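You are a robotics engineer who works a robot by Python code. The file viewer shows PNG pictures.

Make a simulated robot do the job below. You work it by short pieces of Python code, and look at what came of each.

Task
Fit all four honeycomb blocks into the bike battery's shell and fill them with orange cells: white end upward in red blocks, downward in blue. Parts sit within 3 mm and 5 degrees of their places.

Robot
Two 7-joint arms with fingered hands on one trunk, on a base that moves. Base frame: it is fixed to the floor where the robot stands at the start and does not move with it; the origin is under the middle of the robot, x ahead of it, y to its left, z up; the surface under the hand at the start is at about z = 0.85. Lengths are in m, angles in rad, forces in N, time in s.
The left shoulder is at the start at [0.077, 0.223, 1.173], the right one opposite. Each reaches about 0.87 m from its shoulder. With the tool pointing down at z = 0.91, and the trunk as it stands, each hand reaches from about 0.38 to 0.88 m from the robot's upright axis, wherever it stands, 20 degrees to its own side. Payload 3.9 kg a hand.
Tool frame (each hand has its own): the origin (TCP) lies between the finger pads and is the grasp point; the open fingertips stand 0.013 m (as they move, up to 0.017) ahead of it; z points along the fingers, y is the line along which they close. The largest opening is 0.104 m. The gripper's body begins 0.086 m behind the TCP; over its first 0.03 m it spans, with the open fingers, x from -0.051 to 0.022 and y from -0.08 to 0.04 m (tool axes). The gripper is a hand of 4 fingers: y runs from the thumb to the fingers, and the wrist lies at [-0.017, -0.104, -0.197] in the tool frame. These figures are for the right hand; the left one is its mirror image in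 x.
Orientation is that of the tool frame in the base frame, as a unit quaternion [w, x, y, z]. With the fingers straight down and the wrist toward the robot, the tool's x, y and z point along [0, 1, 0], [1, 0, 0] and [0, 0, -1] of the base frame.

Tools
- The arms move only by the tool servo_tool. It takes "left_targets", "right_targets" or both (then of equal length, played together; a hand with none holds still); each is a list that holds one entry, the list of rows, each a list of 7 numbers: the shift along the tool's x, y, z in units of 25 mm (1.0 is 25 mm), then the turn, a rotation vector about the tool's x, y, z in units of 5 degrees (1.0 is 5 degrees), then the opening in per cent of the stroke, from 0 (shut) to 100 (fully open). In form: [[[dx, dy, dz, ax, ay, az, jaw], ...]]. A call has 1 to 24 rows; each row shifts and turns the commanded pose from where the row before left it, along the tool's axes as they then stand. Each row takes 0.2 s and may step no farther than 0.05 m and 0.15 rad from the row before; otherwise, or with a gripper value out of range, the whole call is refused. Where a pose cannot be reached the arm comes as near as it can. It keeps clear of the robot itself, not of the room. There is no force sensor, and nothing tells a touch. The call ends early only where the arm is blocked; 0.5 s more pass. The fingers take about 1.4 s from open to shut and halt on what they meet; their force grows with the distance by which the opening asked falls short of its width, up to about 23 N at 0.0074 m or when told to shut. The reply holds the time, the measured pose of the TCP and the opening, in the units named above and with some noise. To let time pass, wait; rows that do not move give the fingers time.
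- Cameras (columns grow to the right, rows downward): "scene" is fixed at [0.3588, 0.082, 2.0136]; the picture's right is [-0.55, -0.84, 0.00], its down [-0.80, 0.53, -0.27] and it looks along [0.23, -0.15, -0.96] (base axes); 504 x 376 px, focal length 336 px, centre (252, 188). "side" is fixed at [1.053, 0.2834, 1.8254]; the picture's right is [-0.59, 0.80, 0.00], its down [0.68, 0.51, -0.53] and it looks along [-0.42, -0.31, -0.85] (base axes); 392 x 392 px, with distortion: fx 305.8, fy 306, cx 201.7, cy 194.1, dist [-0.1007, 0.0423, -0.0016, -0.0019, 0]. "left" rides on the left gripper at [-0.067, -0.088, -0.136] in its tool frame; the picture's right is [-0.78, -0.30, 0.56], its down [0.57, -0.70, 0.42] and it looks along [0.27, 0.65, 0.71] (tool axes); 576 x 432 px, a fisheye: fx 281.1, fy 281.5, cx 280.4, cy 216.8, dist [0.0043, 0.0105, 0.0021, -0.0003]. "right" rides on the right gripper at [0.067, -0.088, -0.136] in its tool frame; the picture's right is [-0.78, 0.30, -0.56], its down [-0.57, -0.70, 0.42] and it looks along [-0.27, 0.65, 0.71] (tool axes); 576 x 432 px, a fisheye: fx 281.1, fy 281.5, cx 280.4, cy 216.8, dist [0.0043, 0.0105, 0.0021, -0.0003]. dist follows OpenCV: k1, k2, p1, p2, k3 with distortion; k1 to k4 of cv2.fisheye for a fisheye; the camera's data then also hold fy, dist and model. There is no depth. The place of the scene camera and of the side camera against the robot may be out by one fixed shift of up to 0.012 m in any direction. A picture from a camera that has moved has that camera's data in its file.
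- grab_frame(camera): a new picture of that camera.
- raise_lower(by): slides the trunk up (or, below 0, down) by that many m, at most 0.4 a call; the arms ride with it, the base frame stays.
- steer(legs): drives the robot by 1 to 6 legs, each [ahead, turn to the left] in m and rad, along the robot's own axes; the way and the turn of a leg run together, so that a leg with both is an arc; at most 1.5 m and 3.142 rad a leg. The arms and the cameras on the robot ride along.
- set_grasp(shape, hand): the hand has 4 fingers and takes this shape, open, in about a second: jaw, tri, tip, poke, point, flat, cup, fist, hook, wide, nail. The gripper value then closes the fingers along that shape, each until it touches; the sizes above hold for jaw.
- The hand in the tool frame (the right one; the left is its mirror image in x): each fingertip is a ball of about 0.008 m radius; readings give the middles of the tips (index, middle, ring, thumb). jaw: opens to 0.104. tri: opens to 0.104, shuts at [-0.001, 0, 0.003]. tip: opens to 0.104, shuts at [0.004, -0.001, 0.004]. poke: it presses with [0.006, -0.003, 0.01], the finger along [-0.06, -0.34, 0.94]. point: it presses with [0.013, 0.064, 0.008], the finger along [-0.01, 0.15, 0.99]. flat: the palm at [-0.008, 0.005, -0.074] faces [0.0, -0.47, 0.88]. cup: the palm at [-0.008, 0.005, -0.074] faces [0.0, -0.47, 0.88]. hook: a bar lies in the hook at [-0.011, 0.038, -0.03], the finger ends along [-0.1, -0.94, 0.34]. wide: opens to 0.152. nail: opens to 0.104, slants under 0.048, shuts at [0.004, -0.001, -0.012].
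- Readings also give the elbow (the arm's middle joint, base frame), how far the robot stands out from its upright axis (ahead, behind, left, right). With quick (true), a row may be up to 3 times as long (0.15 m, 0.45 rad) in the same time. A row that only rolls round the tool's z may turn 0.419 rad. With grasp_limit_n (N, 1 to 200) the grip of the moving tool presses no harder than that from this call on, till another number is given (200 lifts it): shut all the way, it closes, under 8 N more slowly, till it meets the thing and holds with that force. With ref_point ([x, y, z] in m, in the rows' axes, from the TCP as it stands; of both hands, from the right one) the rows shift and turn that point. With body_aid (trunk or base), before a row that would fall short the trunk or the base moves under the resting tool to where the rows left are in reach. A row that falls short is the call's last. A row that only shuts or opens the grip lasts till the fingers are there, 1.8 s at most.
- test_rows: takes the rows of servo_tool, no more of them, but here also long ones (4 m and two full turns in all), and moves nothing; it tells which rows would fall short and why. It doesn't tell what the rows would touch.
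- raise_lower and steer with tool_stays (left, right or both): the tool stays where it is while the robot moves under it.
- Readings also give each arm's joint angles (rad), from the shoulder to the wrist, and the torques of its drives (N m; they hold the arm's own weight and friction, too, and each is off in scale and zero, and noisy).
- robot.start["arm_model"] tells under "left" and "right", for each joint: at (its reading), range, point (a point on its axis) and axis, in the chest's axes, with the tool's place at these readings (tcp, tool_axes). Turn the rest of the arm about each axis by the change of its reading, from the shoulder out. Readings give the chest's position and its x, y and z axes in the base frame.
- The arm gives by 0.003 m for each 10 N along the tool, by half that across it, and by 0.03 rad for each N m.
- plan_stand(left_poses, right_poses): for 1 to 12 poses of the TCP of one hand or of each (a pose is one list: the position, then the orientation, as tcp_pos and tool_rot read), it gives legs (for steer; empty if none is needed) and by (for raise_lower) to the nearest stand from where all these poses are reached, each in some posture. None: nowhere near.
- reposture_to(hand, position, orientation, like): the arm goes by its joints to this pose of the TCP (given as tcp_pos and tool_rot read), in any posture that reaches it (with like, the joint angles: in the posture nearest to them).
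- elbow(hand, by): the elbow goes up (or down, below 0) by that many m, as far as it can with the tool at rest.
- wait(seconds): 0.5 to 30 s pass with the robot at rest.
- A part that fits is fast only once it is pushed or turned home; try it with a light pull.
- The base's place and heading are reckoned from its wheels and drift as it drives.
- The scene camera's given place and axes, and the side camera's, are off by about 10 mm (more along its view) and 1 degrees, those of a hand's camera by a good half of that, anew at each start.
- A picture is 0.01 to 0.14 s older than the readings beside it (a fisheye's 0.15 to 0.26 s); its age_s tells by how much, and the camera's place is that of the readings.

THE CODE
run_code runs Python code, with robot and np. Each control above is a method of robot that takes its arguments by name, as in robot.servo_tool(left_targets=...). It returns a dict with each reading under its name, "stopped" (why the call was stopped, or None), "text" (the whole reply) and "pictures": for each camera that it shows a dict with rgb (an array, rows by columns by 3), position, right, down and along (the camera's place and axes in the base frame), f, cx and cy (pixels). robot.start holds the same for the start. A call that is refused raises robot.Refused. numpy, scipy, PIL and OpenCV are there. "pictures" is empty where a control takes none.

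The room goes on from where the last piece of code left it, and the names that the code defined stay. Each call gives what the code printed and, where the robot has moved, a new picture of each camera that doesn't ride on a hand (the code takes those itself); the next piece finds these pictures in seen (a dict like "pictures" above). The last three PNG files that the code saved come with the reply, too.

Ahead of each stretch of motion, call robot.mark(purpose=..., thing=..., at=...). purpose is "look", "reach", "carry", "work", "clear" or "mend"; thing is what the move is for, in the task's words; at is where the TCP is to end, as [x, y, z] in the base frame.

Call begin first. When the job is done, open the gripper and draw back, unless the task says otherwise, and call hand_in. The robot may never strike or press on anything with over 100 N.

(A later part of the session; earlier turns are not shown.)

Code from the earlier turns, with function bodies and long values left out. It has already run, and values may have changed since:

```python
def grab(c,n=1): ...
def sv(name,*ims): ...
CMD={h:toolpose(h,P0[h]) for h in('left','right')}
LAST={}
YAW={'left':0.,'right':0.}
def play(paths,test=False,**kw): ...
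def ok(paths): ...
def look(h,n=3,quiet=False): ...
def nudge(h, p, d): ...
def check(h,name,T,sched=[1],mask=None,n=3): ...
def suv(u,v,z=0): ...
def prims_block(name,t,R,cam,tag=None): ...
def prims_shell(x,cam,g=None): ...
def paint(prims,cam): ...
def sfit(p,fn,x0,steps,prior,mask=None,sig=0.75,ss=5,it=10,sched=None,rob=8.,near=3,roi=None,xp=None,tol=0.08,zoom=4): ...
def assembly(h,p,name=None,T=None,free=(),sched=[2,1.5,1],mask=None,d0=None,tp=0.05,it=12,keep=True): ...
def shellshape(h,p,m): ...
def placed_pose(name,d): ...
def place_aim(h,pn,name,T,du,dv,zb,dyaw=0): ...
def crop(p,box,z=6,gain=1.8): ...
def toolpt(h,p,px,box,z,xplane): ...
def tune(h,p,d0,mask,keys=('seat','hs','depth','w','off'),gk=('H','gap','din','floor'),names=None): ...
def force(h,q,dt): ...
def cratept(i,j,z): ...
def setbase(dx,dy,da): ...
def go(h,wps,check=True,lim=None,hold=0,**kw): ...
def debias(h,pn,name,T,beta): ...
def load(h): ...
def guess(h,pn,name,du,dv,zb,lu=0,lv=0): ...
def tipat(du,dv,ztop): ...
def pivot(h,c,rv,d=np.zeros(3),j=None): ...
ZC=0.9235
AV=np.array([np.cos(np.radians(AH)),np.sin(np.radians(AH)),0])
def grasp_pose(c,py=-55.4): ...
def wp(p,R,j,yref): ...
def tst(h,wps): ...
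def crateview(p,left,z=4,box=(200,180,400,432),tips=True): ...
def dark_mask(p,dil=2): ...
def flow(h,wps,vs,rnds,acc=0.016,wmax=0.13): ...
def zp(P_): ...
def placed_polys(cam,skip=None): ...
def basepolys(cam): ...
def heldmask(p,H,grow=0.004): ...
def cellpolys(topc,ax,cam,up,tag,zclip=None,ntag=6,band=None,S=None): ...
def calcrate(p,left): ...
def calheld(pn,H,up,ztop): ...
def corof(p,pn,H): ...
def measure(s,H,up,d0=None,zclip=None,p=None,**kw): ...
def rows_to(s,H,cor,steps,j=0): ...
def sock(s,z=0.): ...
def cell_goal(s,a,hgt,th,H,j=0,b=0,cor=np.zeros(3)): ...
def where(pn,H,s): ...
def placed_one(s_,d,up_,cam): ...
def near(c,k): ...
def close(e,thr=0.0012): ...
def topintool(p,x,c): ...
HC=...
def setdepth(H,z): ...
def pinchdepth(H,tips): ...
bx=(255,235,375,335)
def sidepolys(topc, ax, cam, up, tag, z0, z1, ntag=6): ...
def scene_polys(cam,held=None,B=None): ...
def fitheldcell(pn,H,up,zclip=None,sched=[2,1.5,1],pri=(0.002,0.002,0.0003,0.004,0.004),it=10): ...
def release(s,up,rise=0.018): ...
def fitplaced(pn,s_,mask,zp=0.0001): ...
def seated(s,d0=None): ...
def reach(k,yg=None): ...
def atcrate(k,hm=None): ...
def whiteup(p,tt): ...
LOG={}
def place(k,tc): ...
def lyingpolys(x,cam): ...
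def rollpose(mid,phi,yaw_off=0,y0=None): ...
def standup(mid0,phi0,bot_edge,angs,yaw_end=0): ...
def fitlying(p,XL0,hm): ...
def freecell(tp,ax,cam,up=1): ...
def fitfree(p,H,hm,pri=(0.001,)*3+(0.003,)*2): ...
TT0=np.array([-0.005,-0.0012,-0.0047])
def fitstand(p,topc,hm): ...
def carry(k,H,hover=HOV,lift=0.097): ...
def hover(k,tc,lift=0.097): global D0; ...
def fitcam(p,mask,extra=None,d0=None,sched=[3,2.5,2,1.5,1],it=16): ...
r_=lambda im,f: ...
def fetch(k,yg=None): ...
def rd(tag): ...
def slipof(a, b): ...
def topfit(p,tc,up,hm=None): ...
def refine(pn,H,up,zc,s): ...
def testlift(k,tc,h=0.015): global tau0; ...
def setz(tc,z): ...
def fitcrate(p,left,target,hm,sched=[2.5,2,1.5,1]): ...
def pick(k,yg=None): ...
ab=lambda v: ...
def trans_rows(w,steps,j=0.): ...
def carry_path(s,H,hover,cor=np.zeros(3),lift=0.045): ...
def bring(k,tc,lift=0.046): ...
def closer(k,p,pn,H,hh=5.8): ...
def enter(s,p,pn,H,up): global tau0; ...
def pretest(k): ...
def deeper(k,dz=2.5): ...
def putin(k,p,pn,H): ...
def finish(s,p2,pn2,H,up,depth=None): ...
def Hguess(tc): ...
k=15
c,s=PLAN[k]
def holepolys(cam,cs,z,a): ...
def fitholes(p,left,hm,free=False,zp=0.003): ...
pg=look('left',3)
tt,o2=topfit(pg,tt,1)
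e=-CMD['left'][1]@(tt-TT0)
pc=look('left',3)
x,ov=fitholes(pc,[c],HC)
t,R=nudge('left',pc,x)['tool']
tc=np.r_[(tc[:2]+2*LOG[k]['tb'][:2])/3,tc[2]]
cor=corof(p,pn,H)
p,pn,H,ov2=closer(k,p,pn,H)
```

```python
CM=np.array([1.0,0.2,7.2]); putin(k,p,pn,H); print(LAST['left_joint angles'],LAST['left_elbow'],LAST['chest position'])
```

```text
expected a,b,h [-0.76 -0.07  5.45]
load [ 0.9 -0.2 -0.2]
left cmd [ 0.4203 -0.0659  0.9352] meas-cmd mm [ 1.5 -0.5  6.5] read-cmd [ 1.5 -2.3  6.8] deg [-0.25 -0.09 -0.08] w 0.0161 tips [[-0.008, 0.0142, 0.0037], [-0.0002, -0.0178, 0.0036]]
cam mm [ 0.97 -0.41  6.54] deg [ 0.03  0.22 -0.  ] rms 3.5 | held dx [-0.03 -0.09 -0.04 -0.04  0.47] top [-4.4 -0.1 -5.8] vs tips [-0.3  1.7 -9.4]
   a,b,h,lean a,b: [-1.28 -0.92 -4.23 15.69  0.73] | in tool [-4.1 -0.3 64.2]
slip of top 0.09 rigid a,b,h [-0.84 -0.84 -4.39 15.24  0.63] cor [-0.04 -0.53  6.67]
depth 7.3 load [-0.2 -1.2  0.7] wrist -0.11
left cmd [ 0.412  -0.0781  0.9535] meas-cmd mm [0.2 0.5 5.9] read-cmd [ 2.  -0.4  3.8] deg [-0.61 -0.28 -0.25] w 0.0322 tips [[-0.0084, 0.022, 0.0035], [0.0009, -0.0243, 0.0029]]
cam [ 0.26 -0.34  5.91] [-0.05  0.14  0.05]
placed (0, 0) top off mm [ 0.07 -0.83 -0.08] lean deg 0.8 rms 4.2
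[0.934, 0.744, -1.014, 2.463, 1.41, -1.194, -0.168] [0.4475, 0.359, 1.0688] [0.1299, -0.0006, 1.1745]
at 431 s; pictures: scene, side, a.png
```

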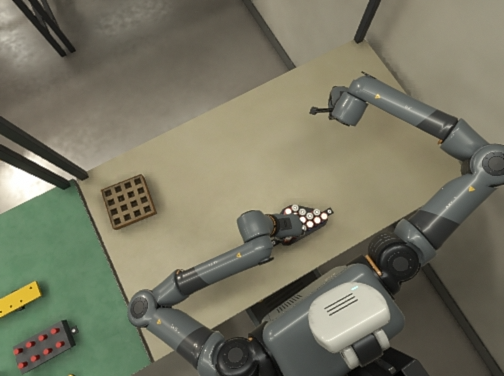

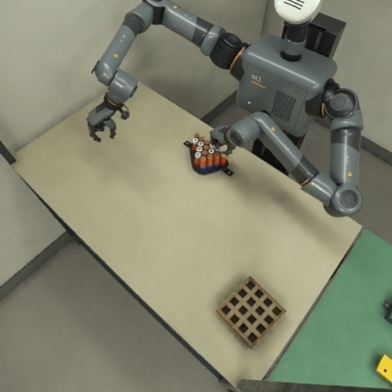

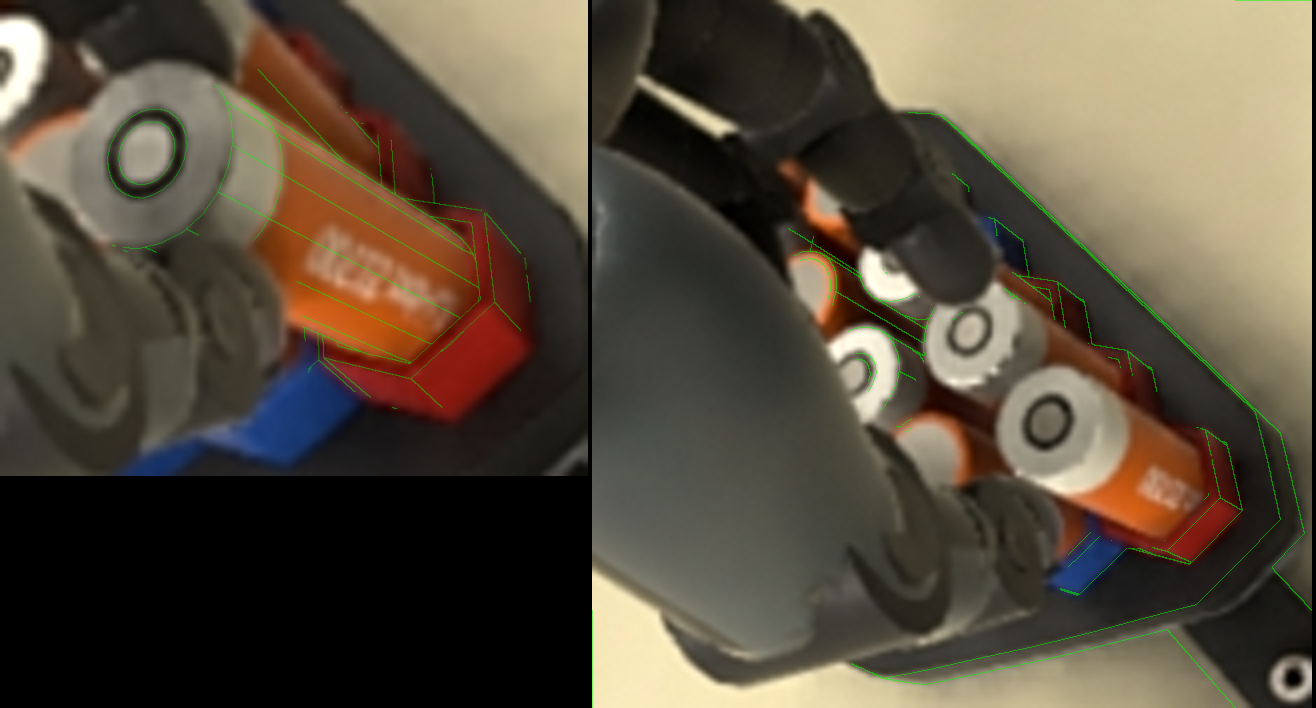

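```python
p=CMD['left'][0]; y0=YAW['left']; end=np.array([0.58,0.02,1.02])
pth=flow('left',[(p+AV*0.035+[0,0,0.035],y0+1,40),(end,-106,80)],[0.03,0.04],[(0.025,0.05)],acc=0.012); ok({'left':pth})
robot.mark(purpose='clear',thing='filled bike battery',at=end.tolist()); play({'left':pth+[pth[-1]]*2})
Fp=look('left',8); S=grab('scene',6); Sd=grab('side',6)
sv('a.png',crop(Fp,(280,50,440,220),6,1.25),np.vstack([crop(S,(262,195,342,255),8,1.2),crop(Sd,(170,122,250,184),8,1.2)]))
```

```text
left cmd [0.58 0.02 1.02] meas-cmd mm [ 2.8 -0.6  6.7] read-cmd [ 2.9 -0.6  6.2] deg [-0.59 -0.22  0.26] w 0.0829 tips [[-0.011, 0.048, 0.0035], [0.0003, -0.0503, 0.0028]]
at 433 s; pictures: scene, side, a.png
```

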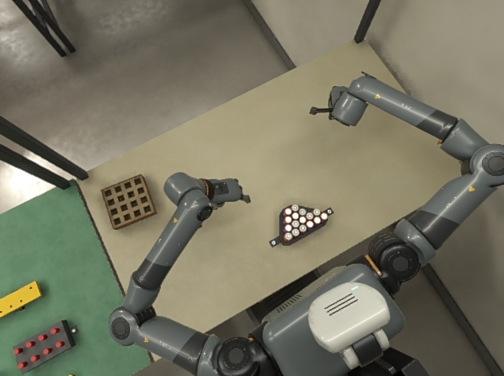

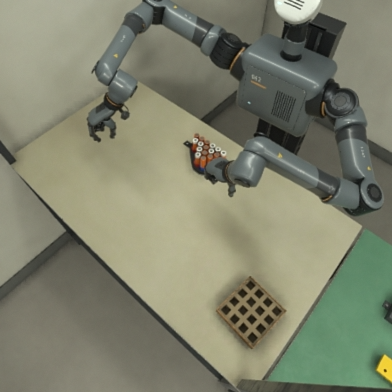

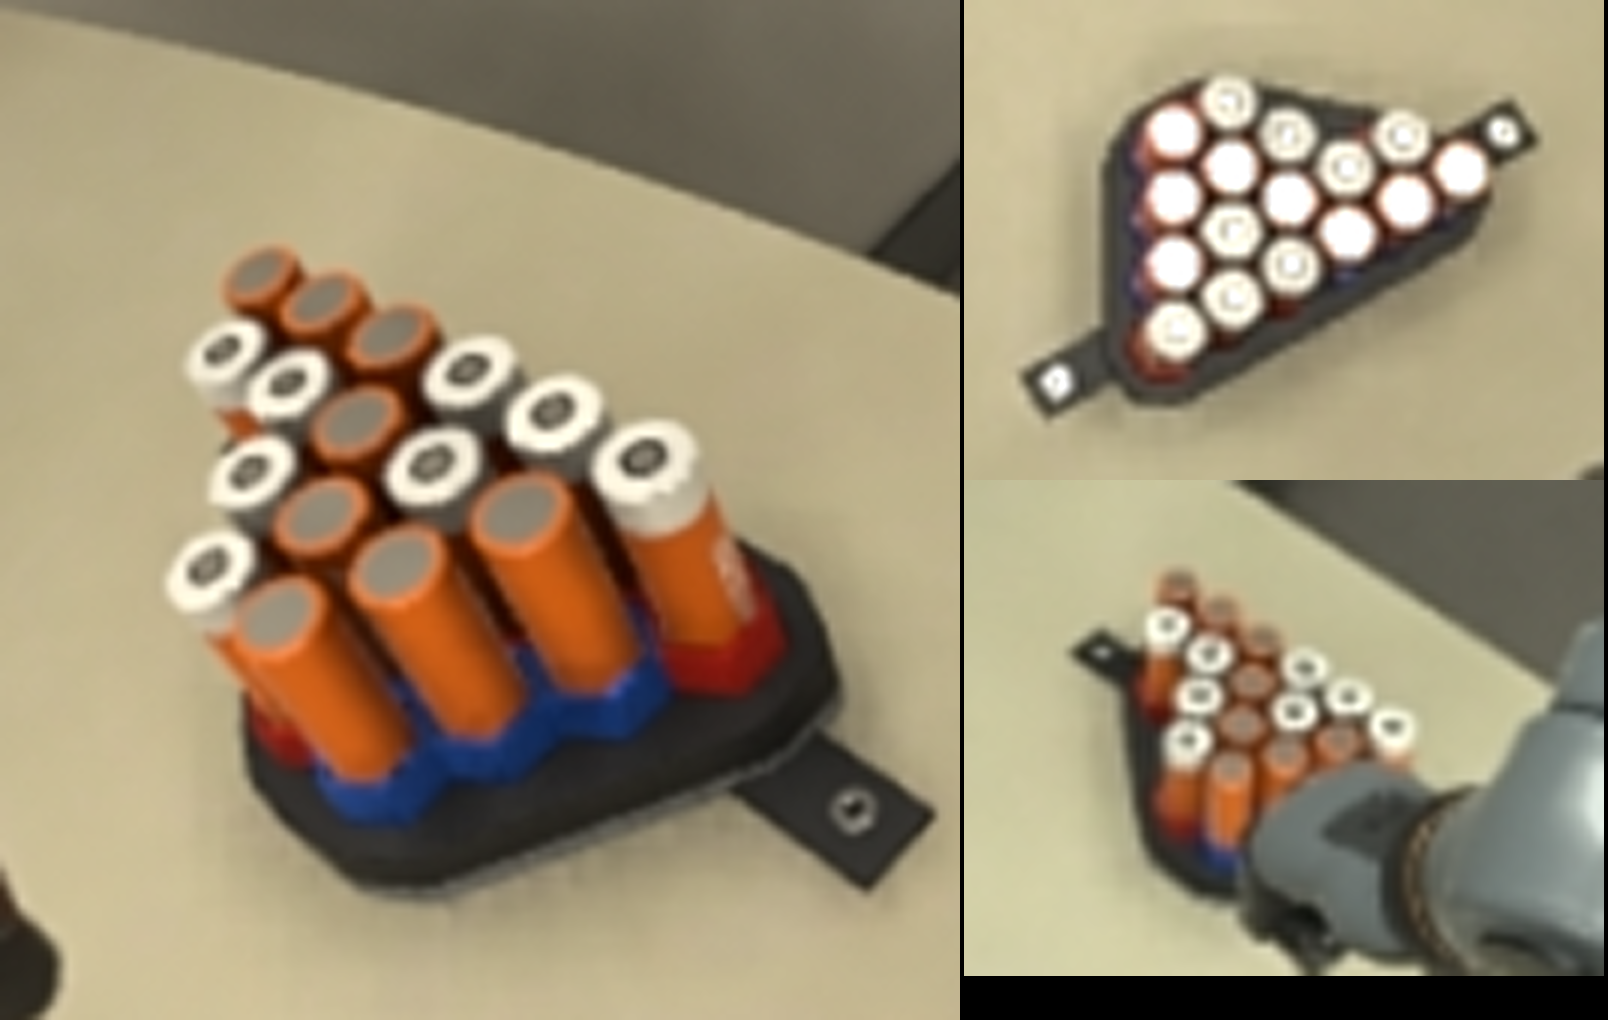

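```python
from PIL import Image
def _g(cam):
    r = robot.grab_frame(camera=cam)
    p = r["pictures"][cam] if "pictures" in r and cam in r["pictures"] else r
    return p
for cam,sc in (("left",2),("scene",2),("side",2)):
    p=_g(cam)
    im=Image.fromarray(np.asarray(p["rgb"]).astype(np.uint8))
    im=im.resize((im.width*sc,im.height*sc),Image.LANCZOS)
    im.save(f"final_{cam}.png")
    print(cam,im.size)
```

```text
left (1152, 864)
scene (1008, 752)
side (784, 784)
at 433 s; pictures: final_left.png, final_scene.png, final_side.png
```

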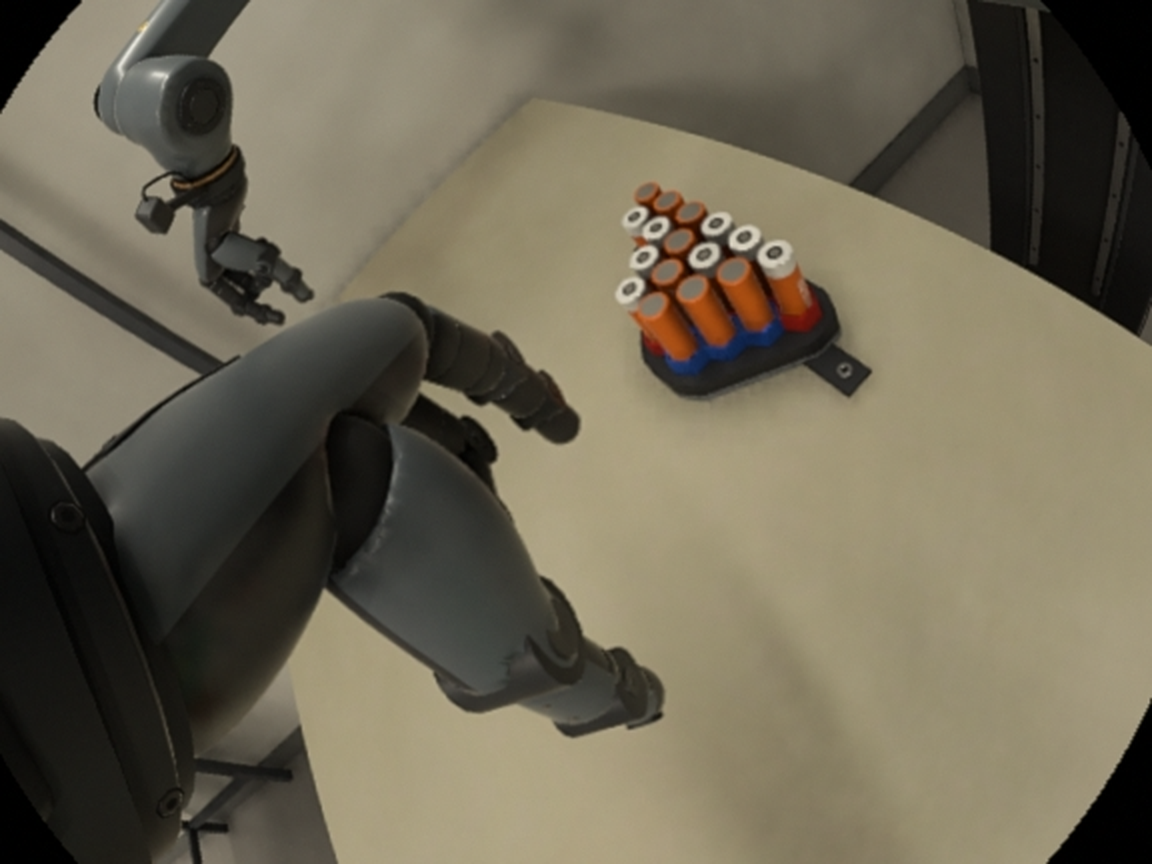

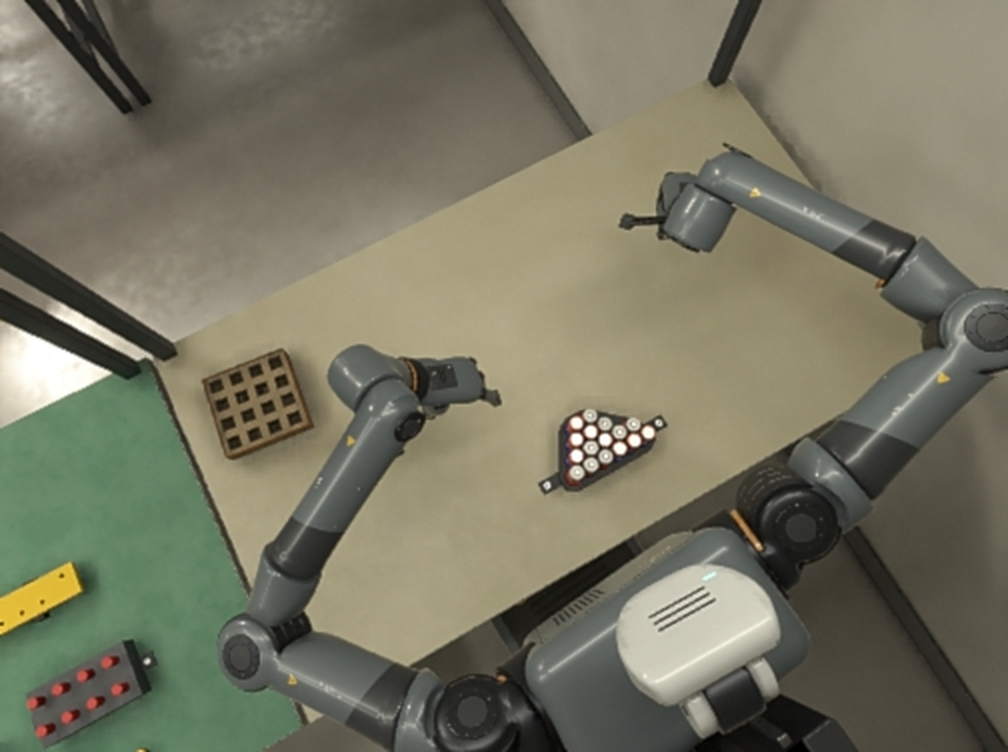

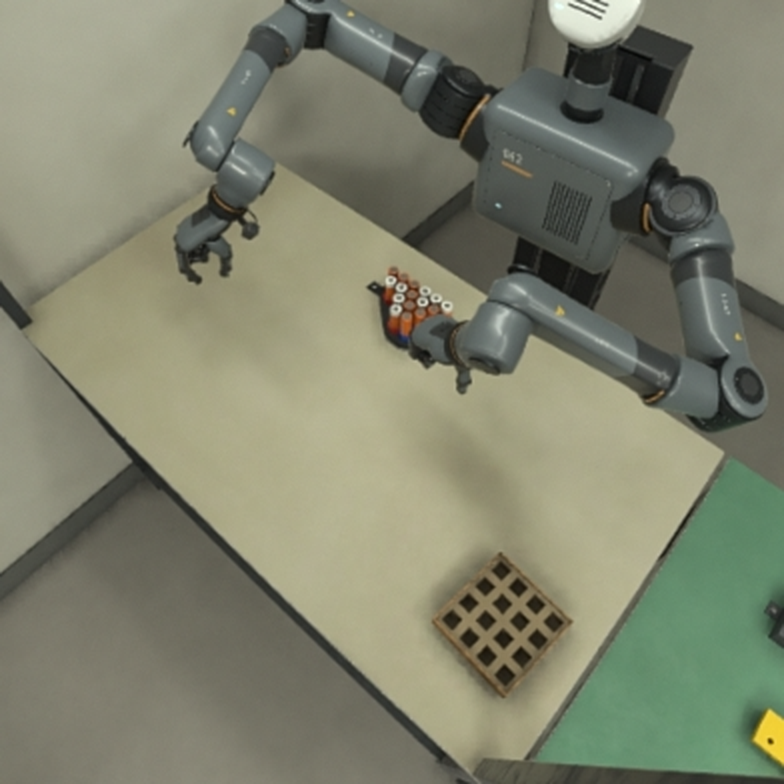

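Request:
hand_in()

```text
Handed in.
```

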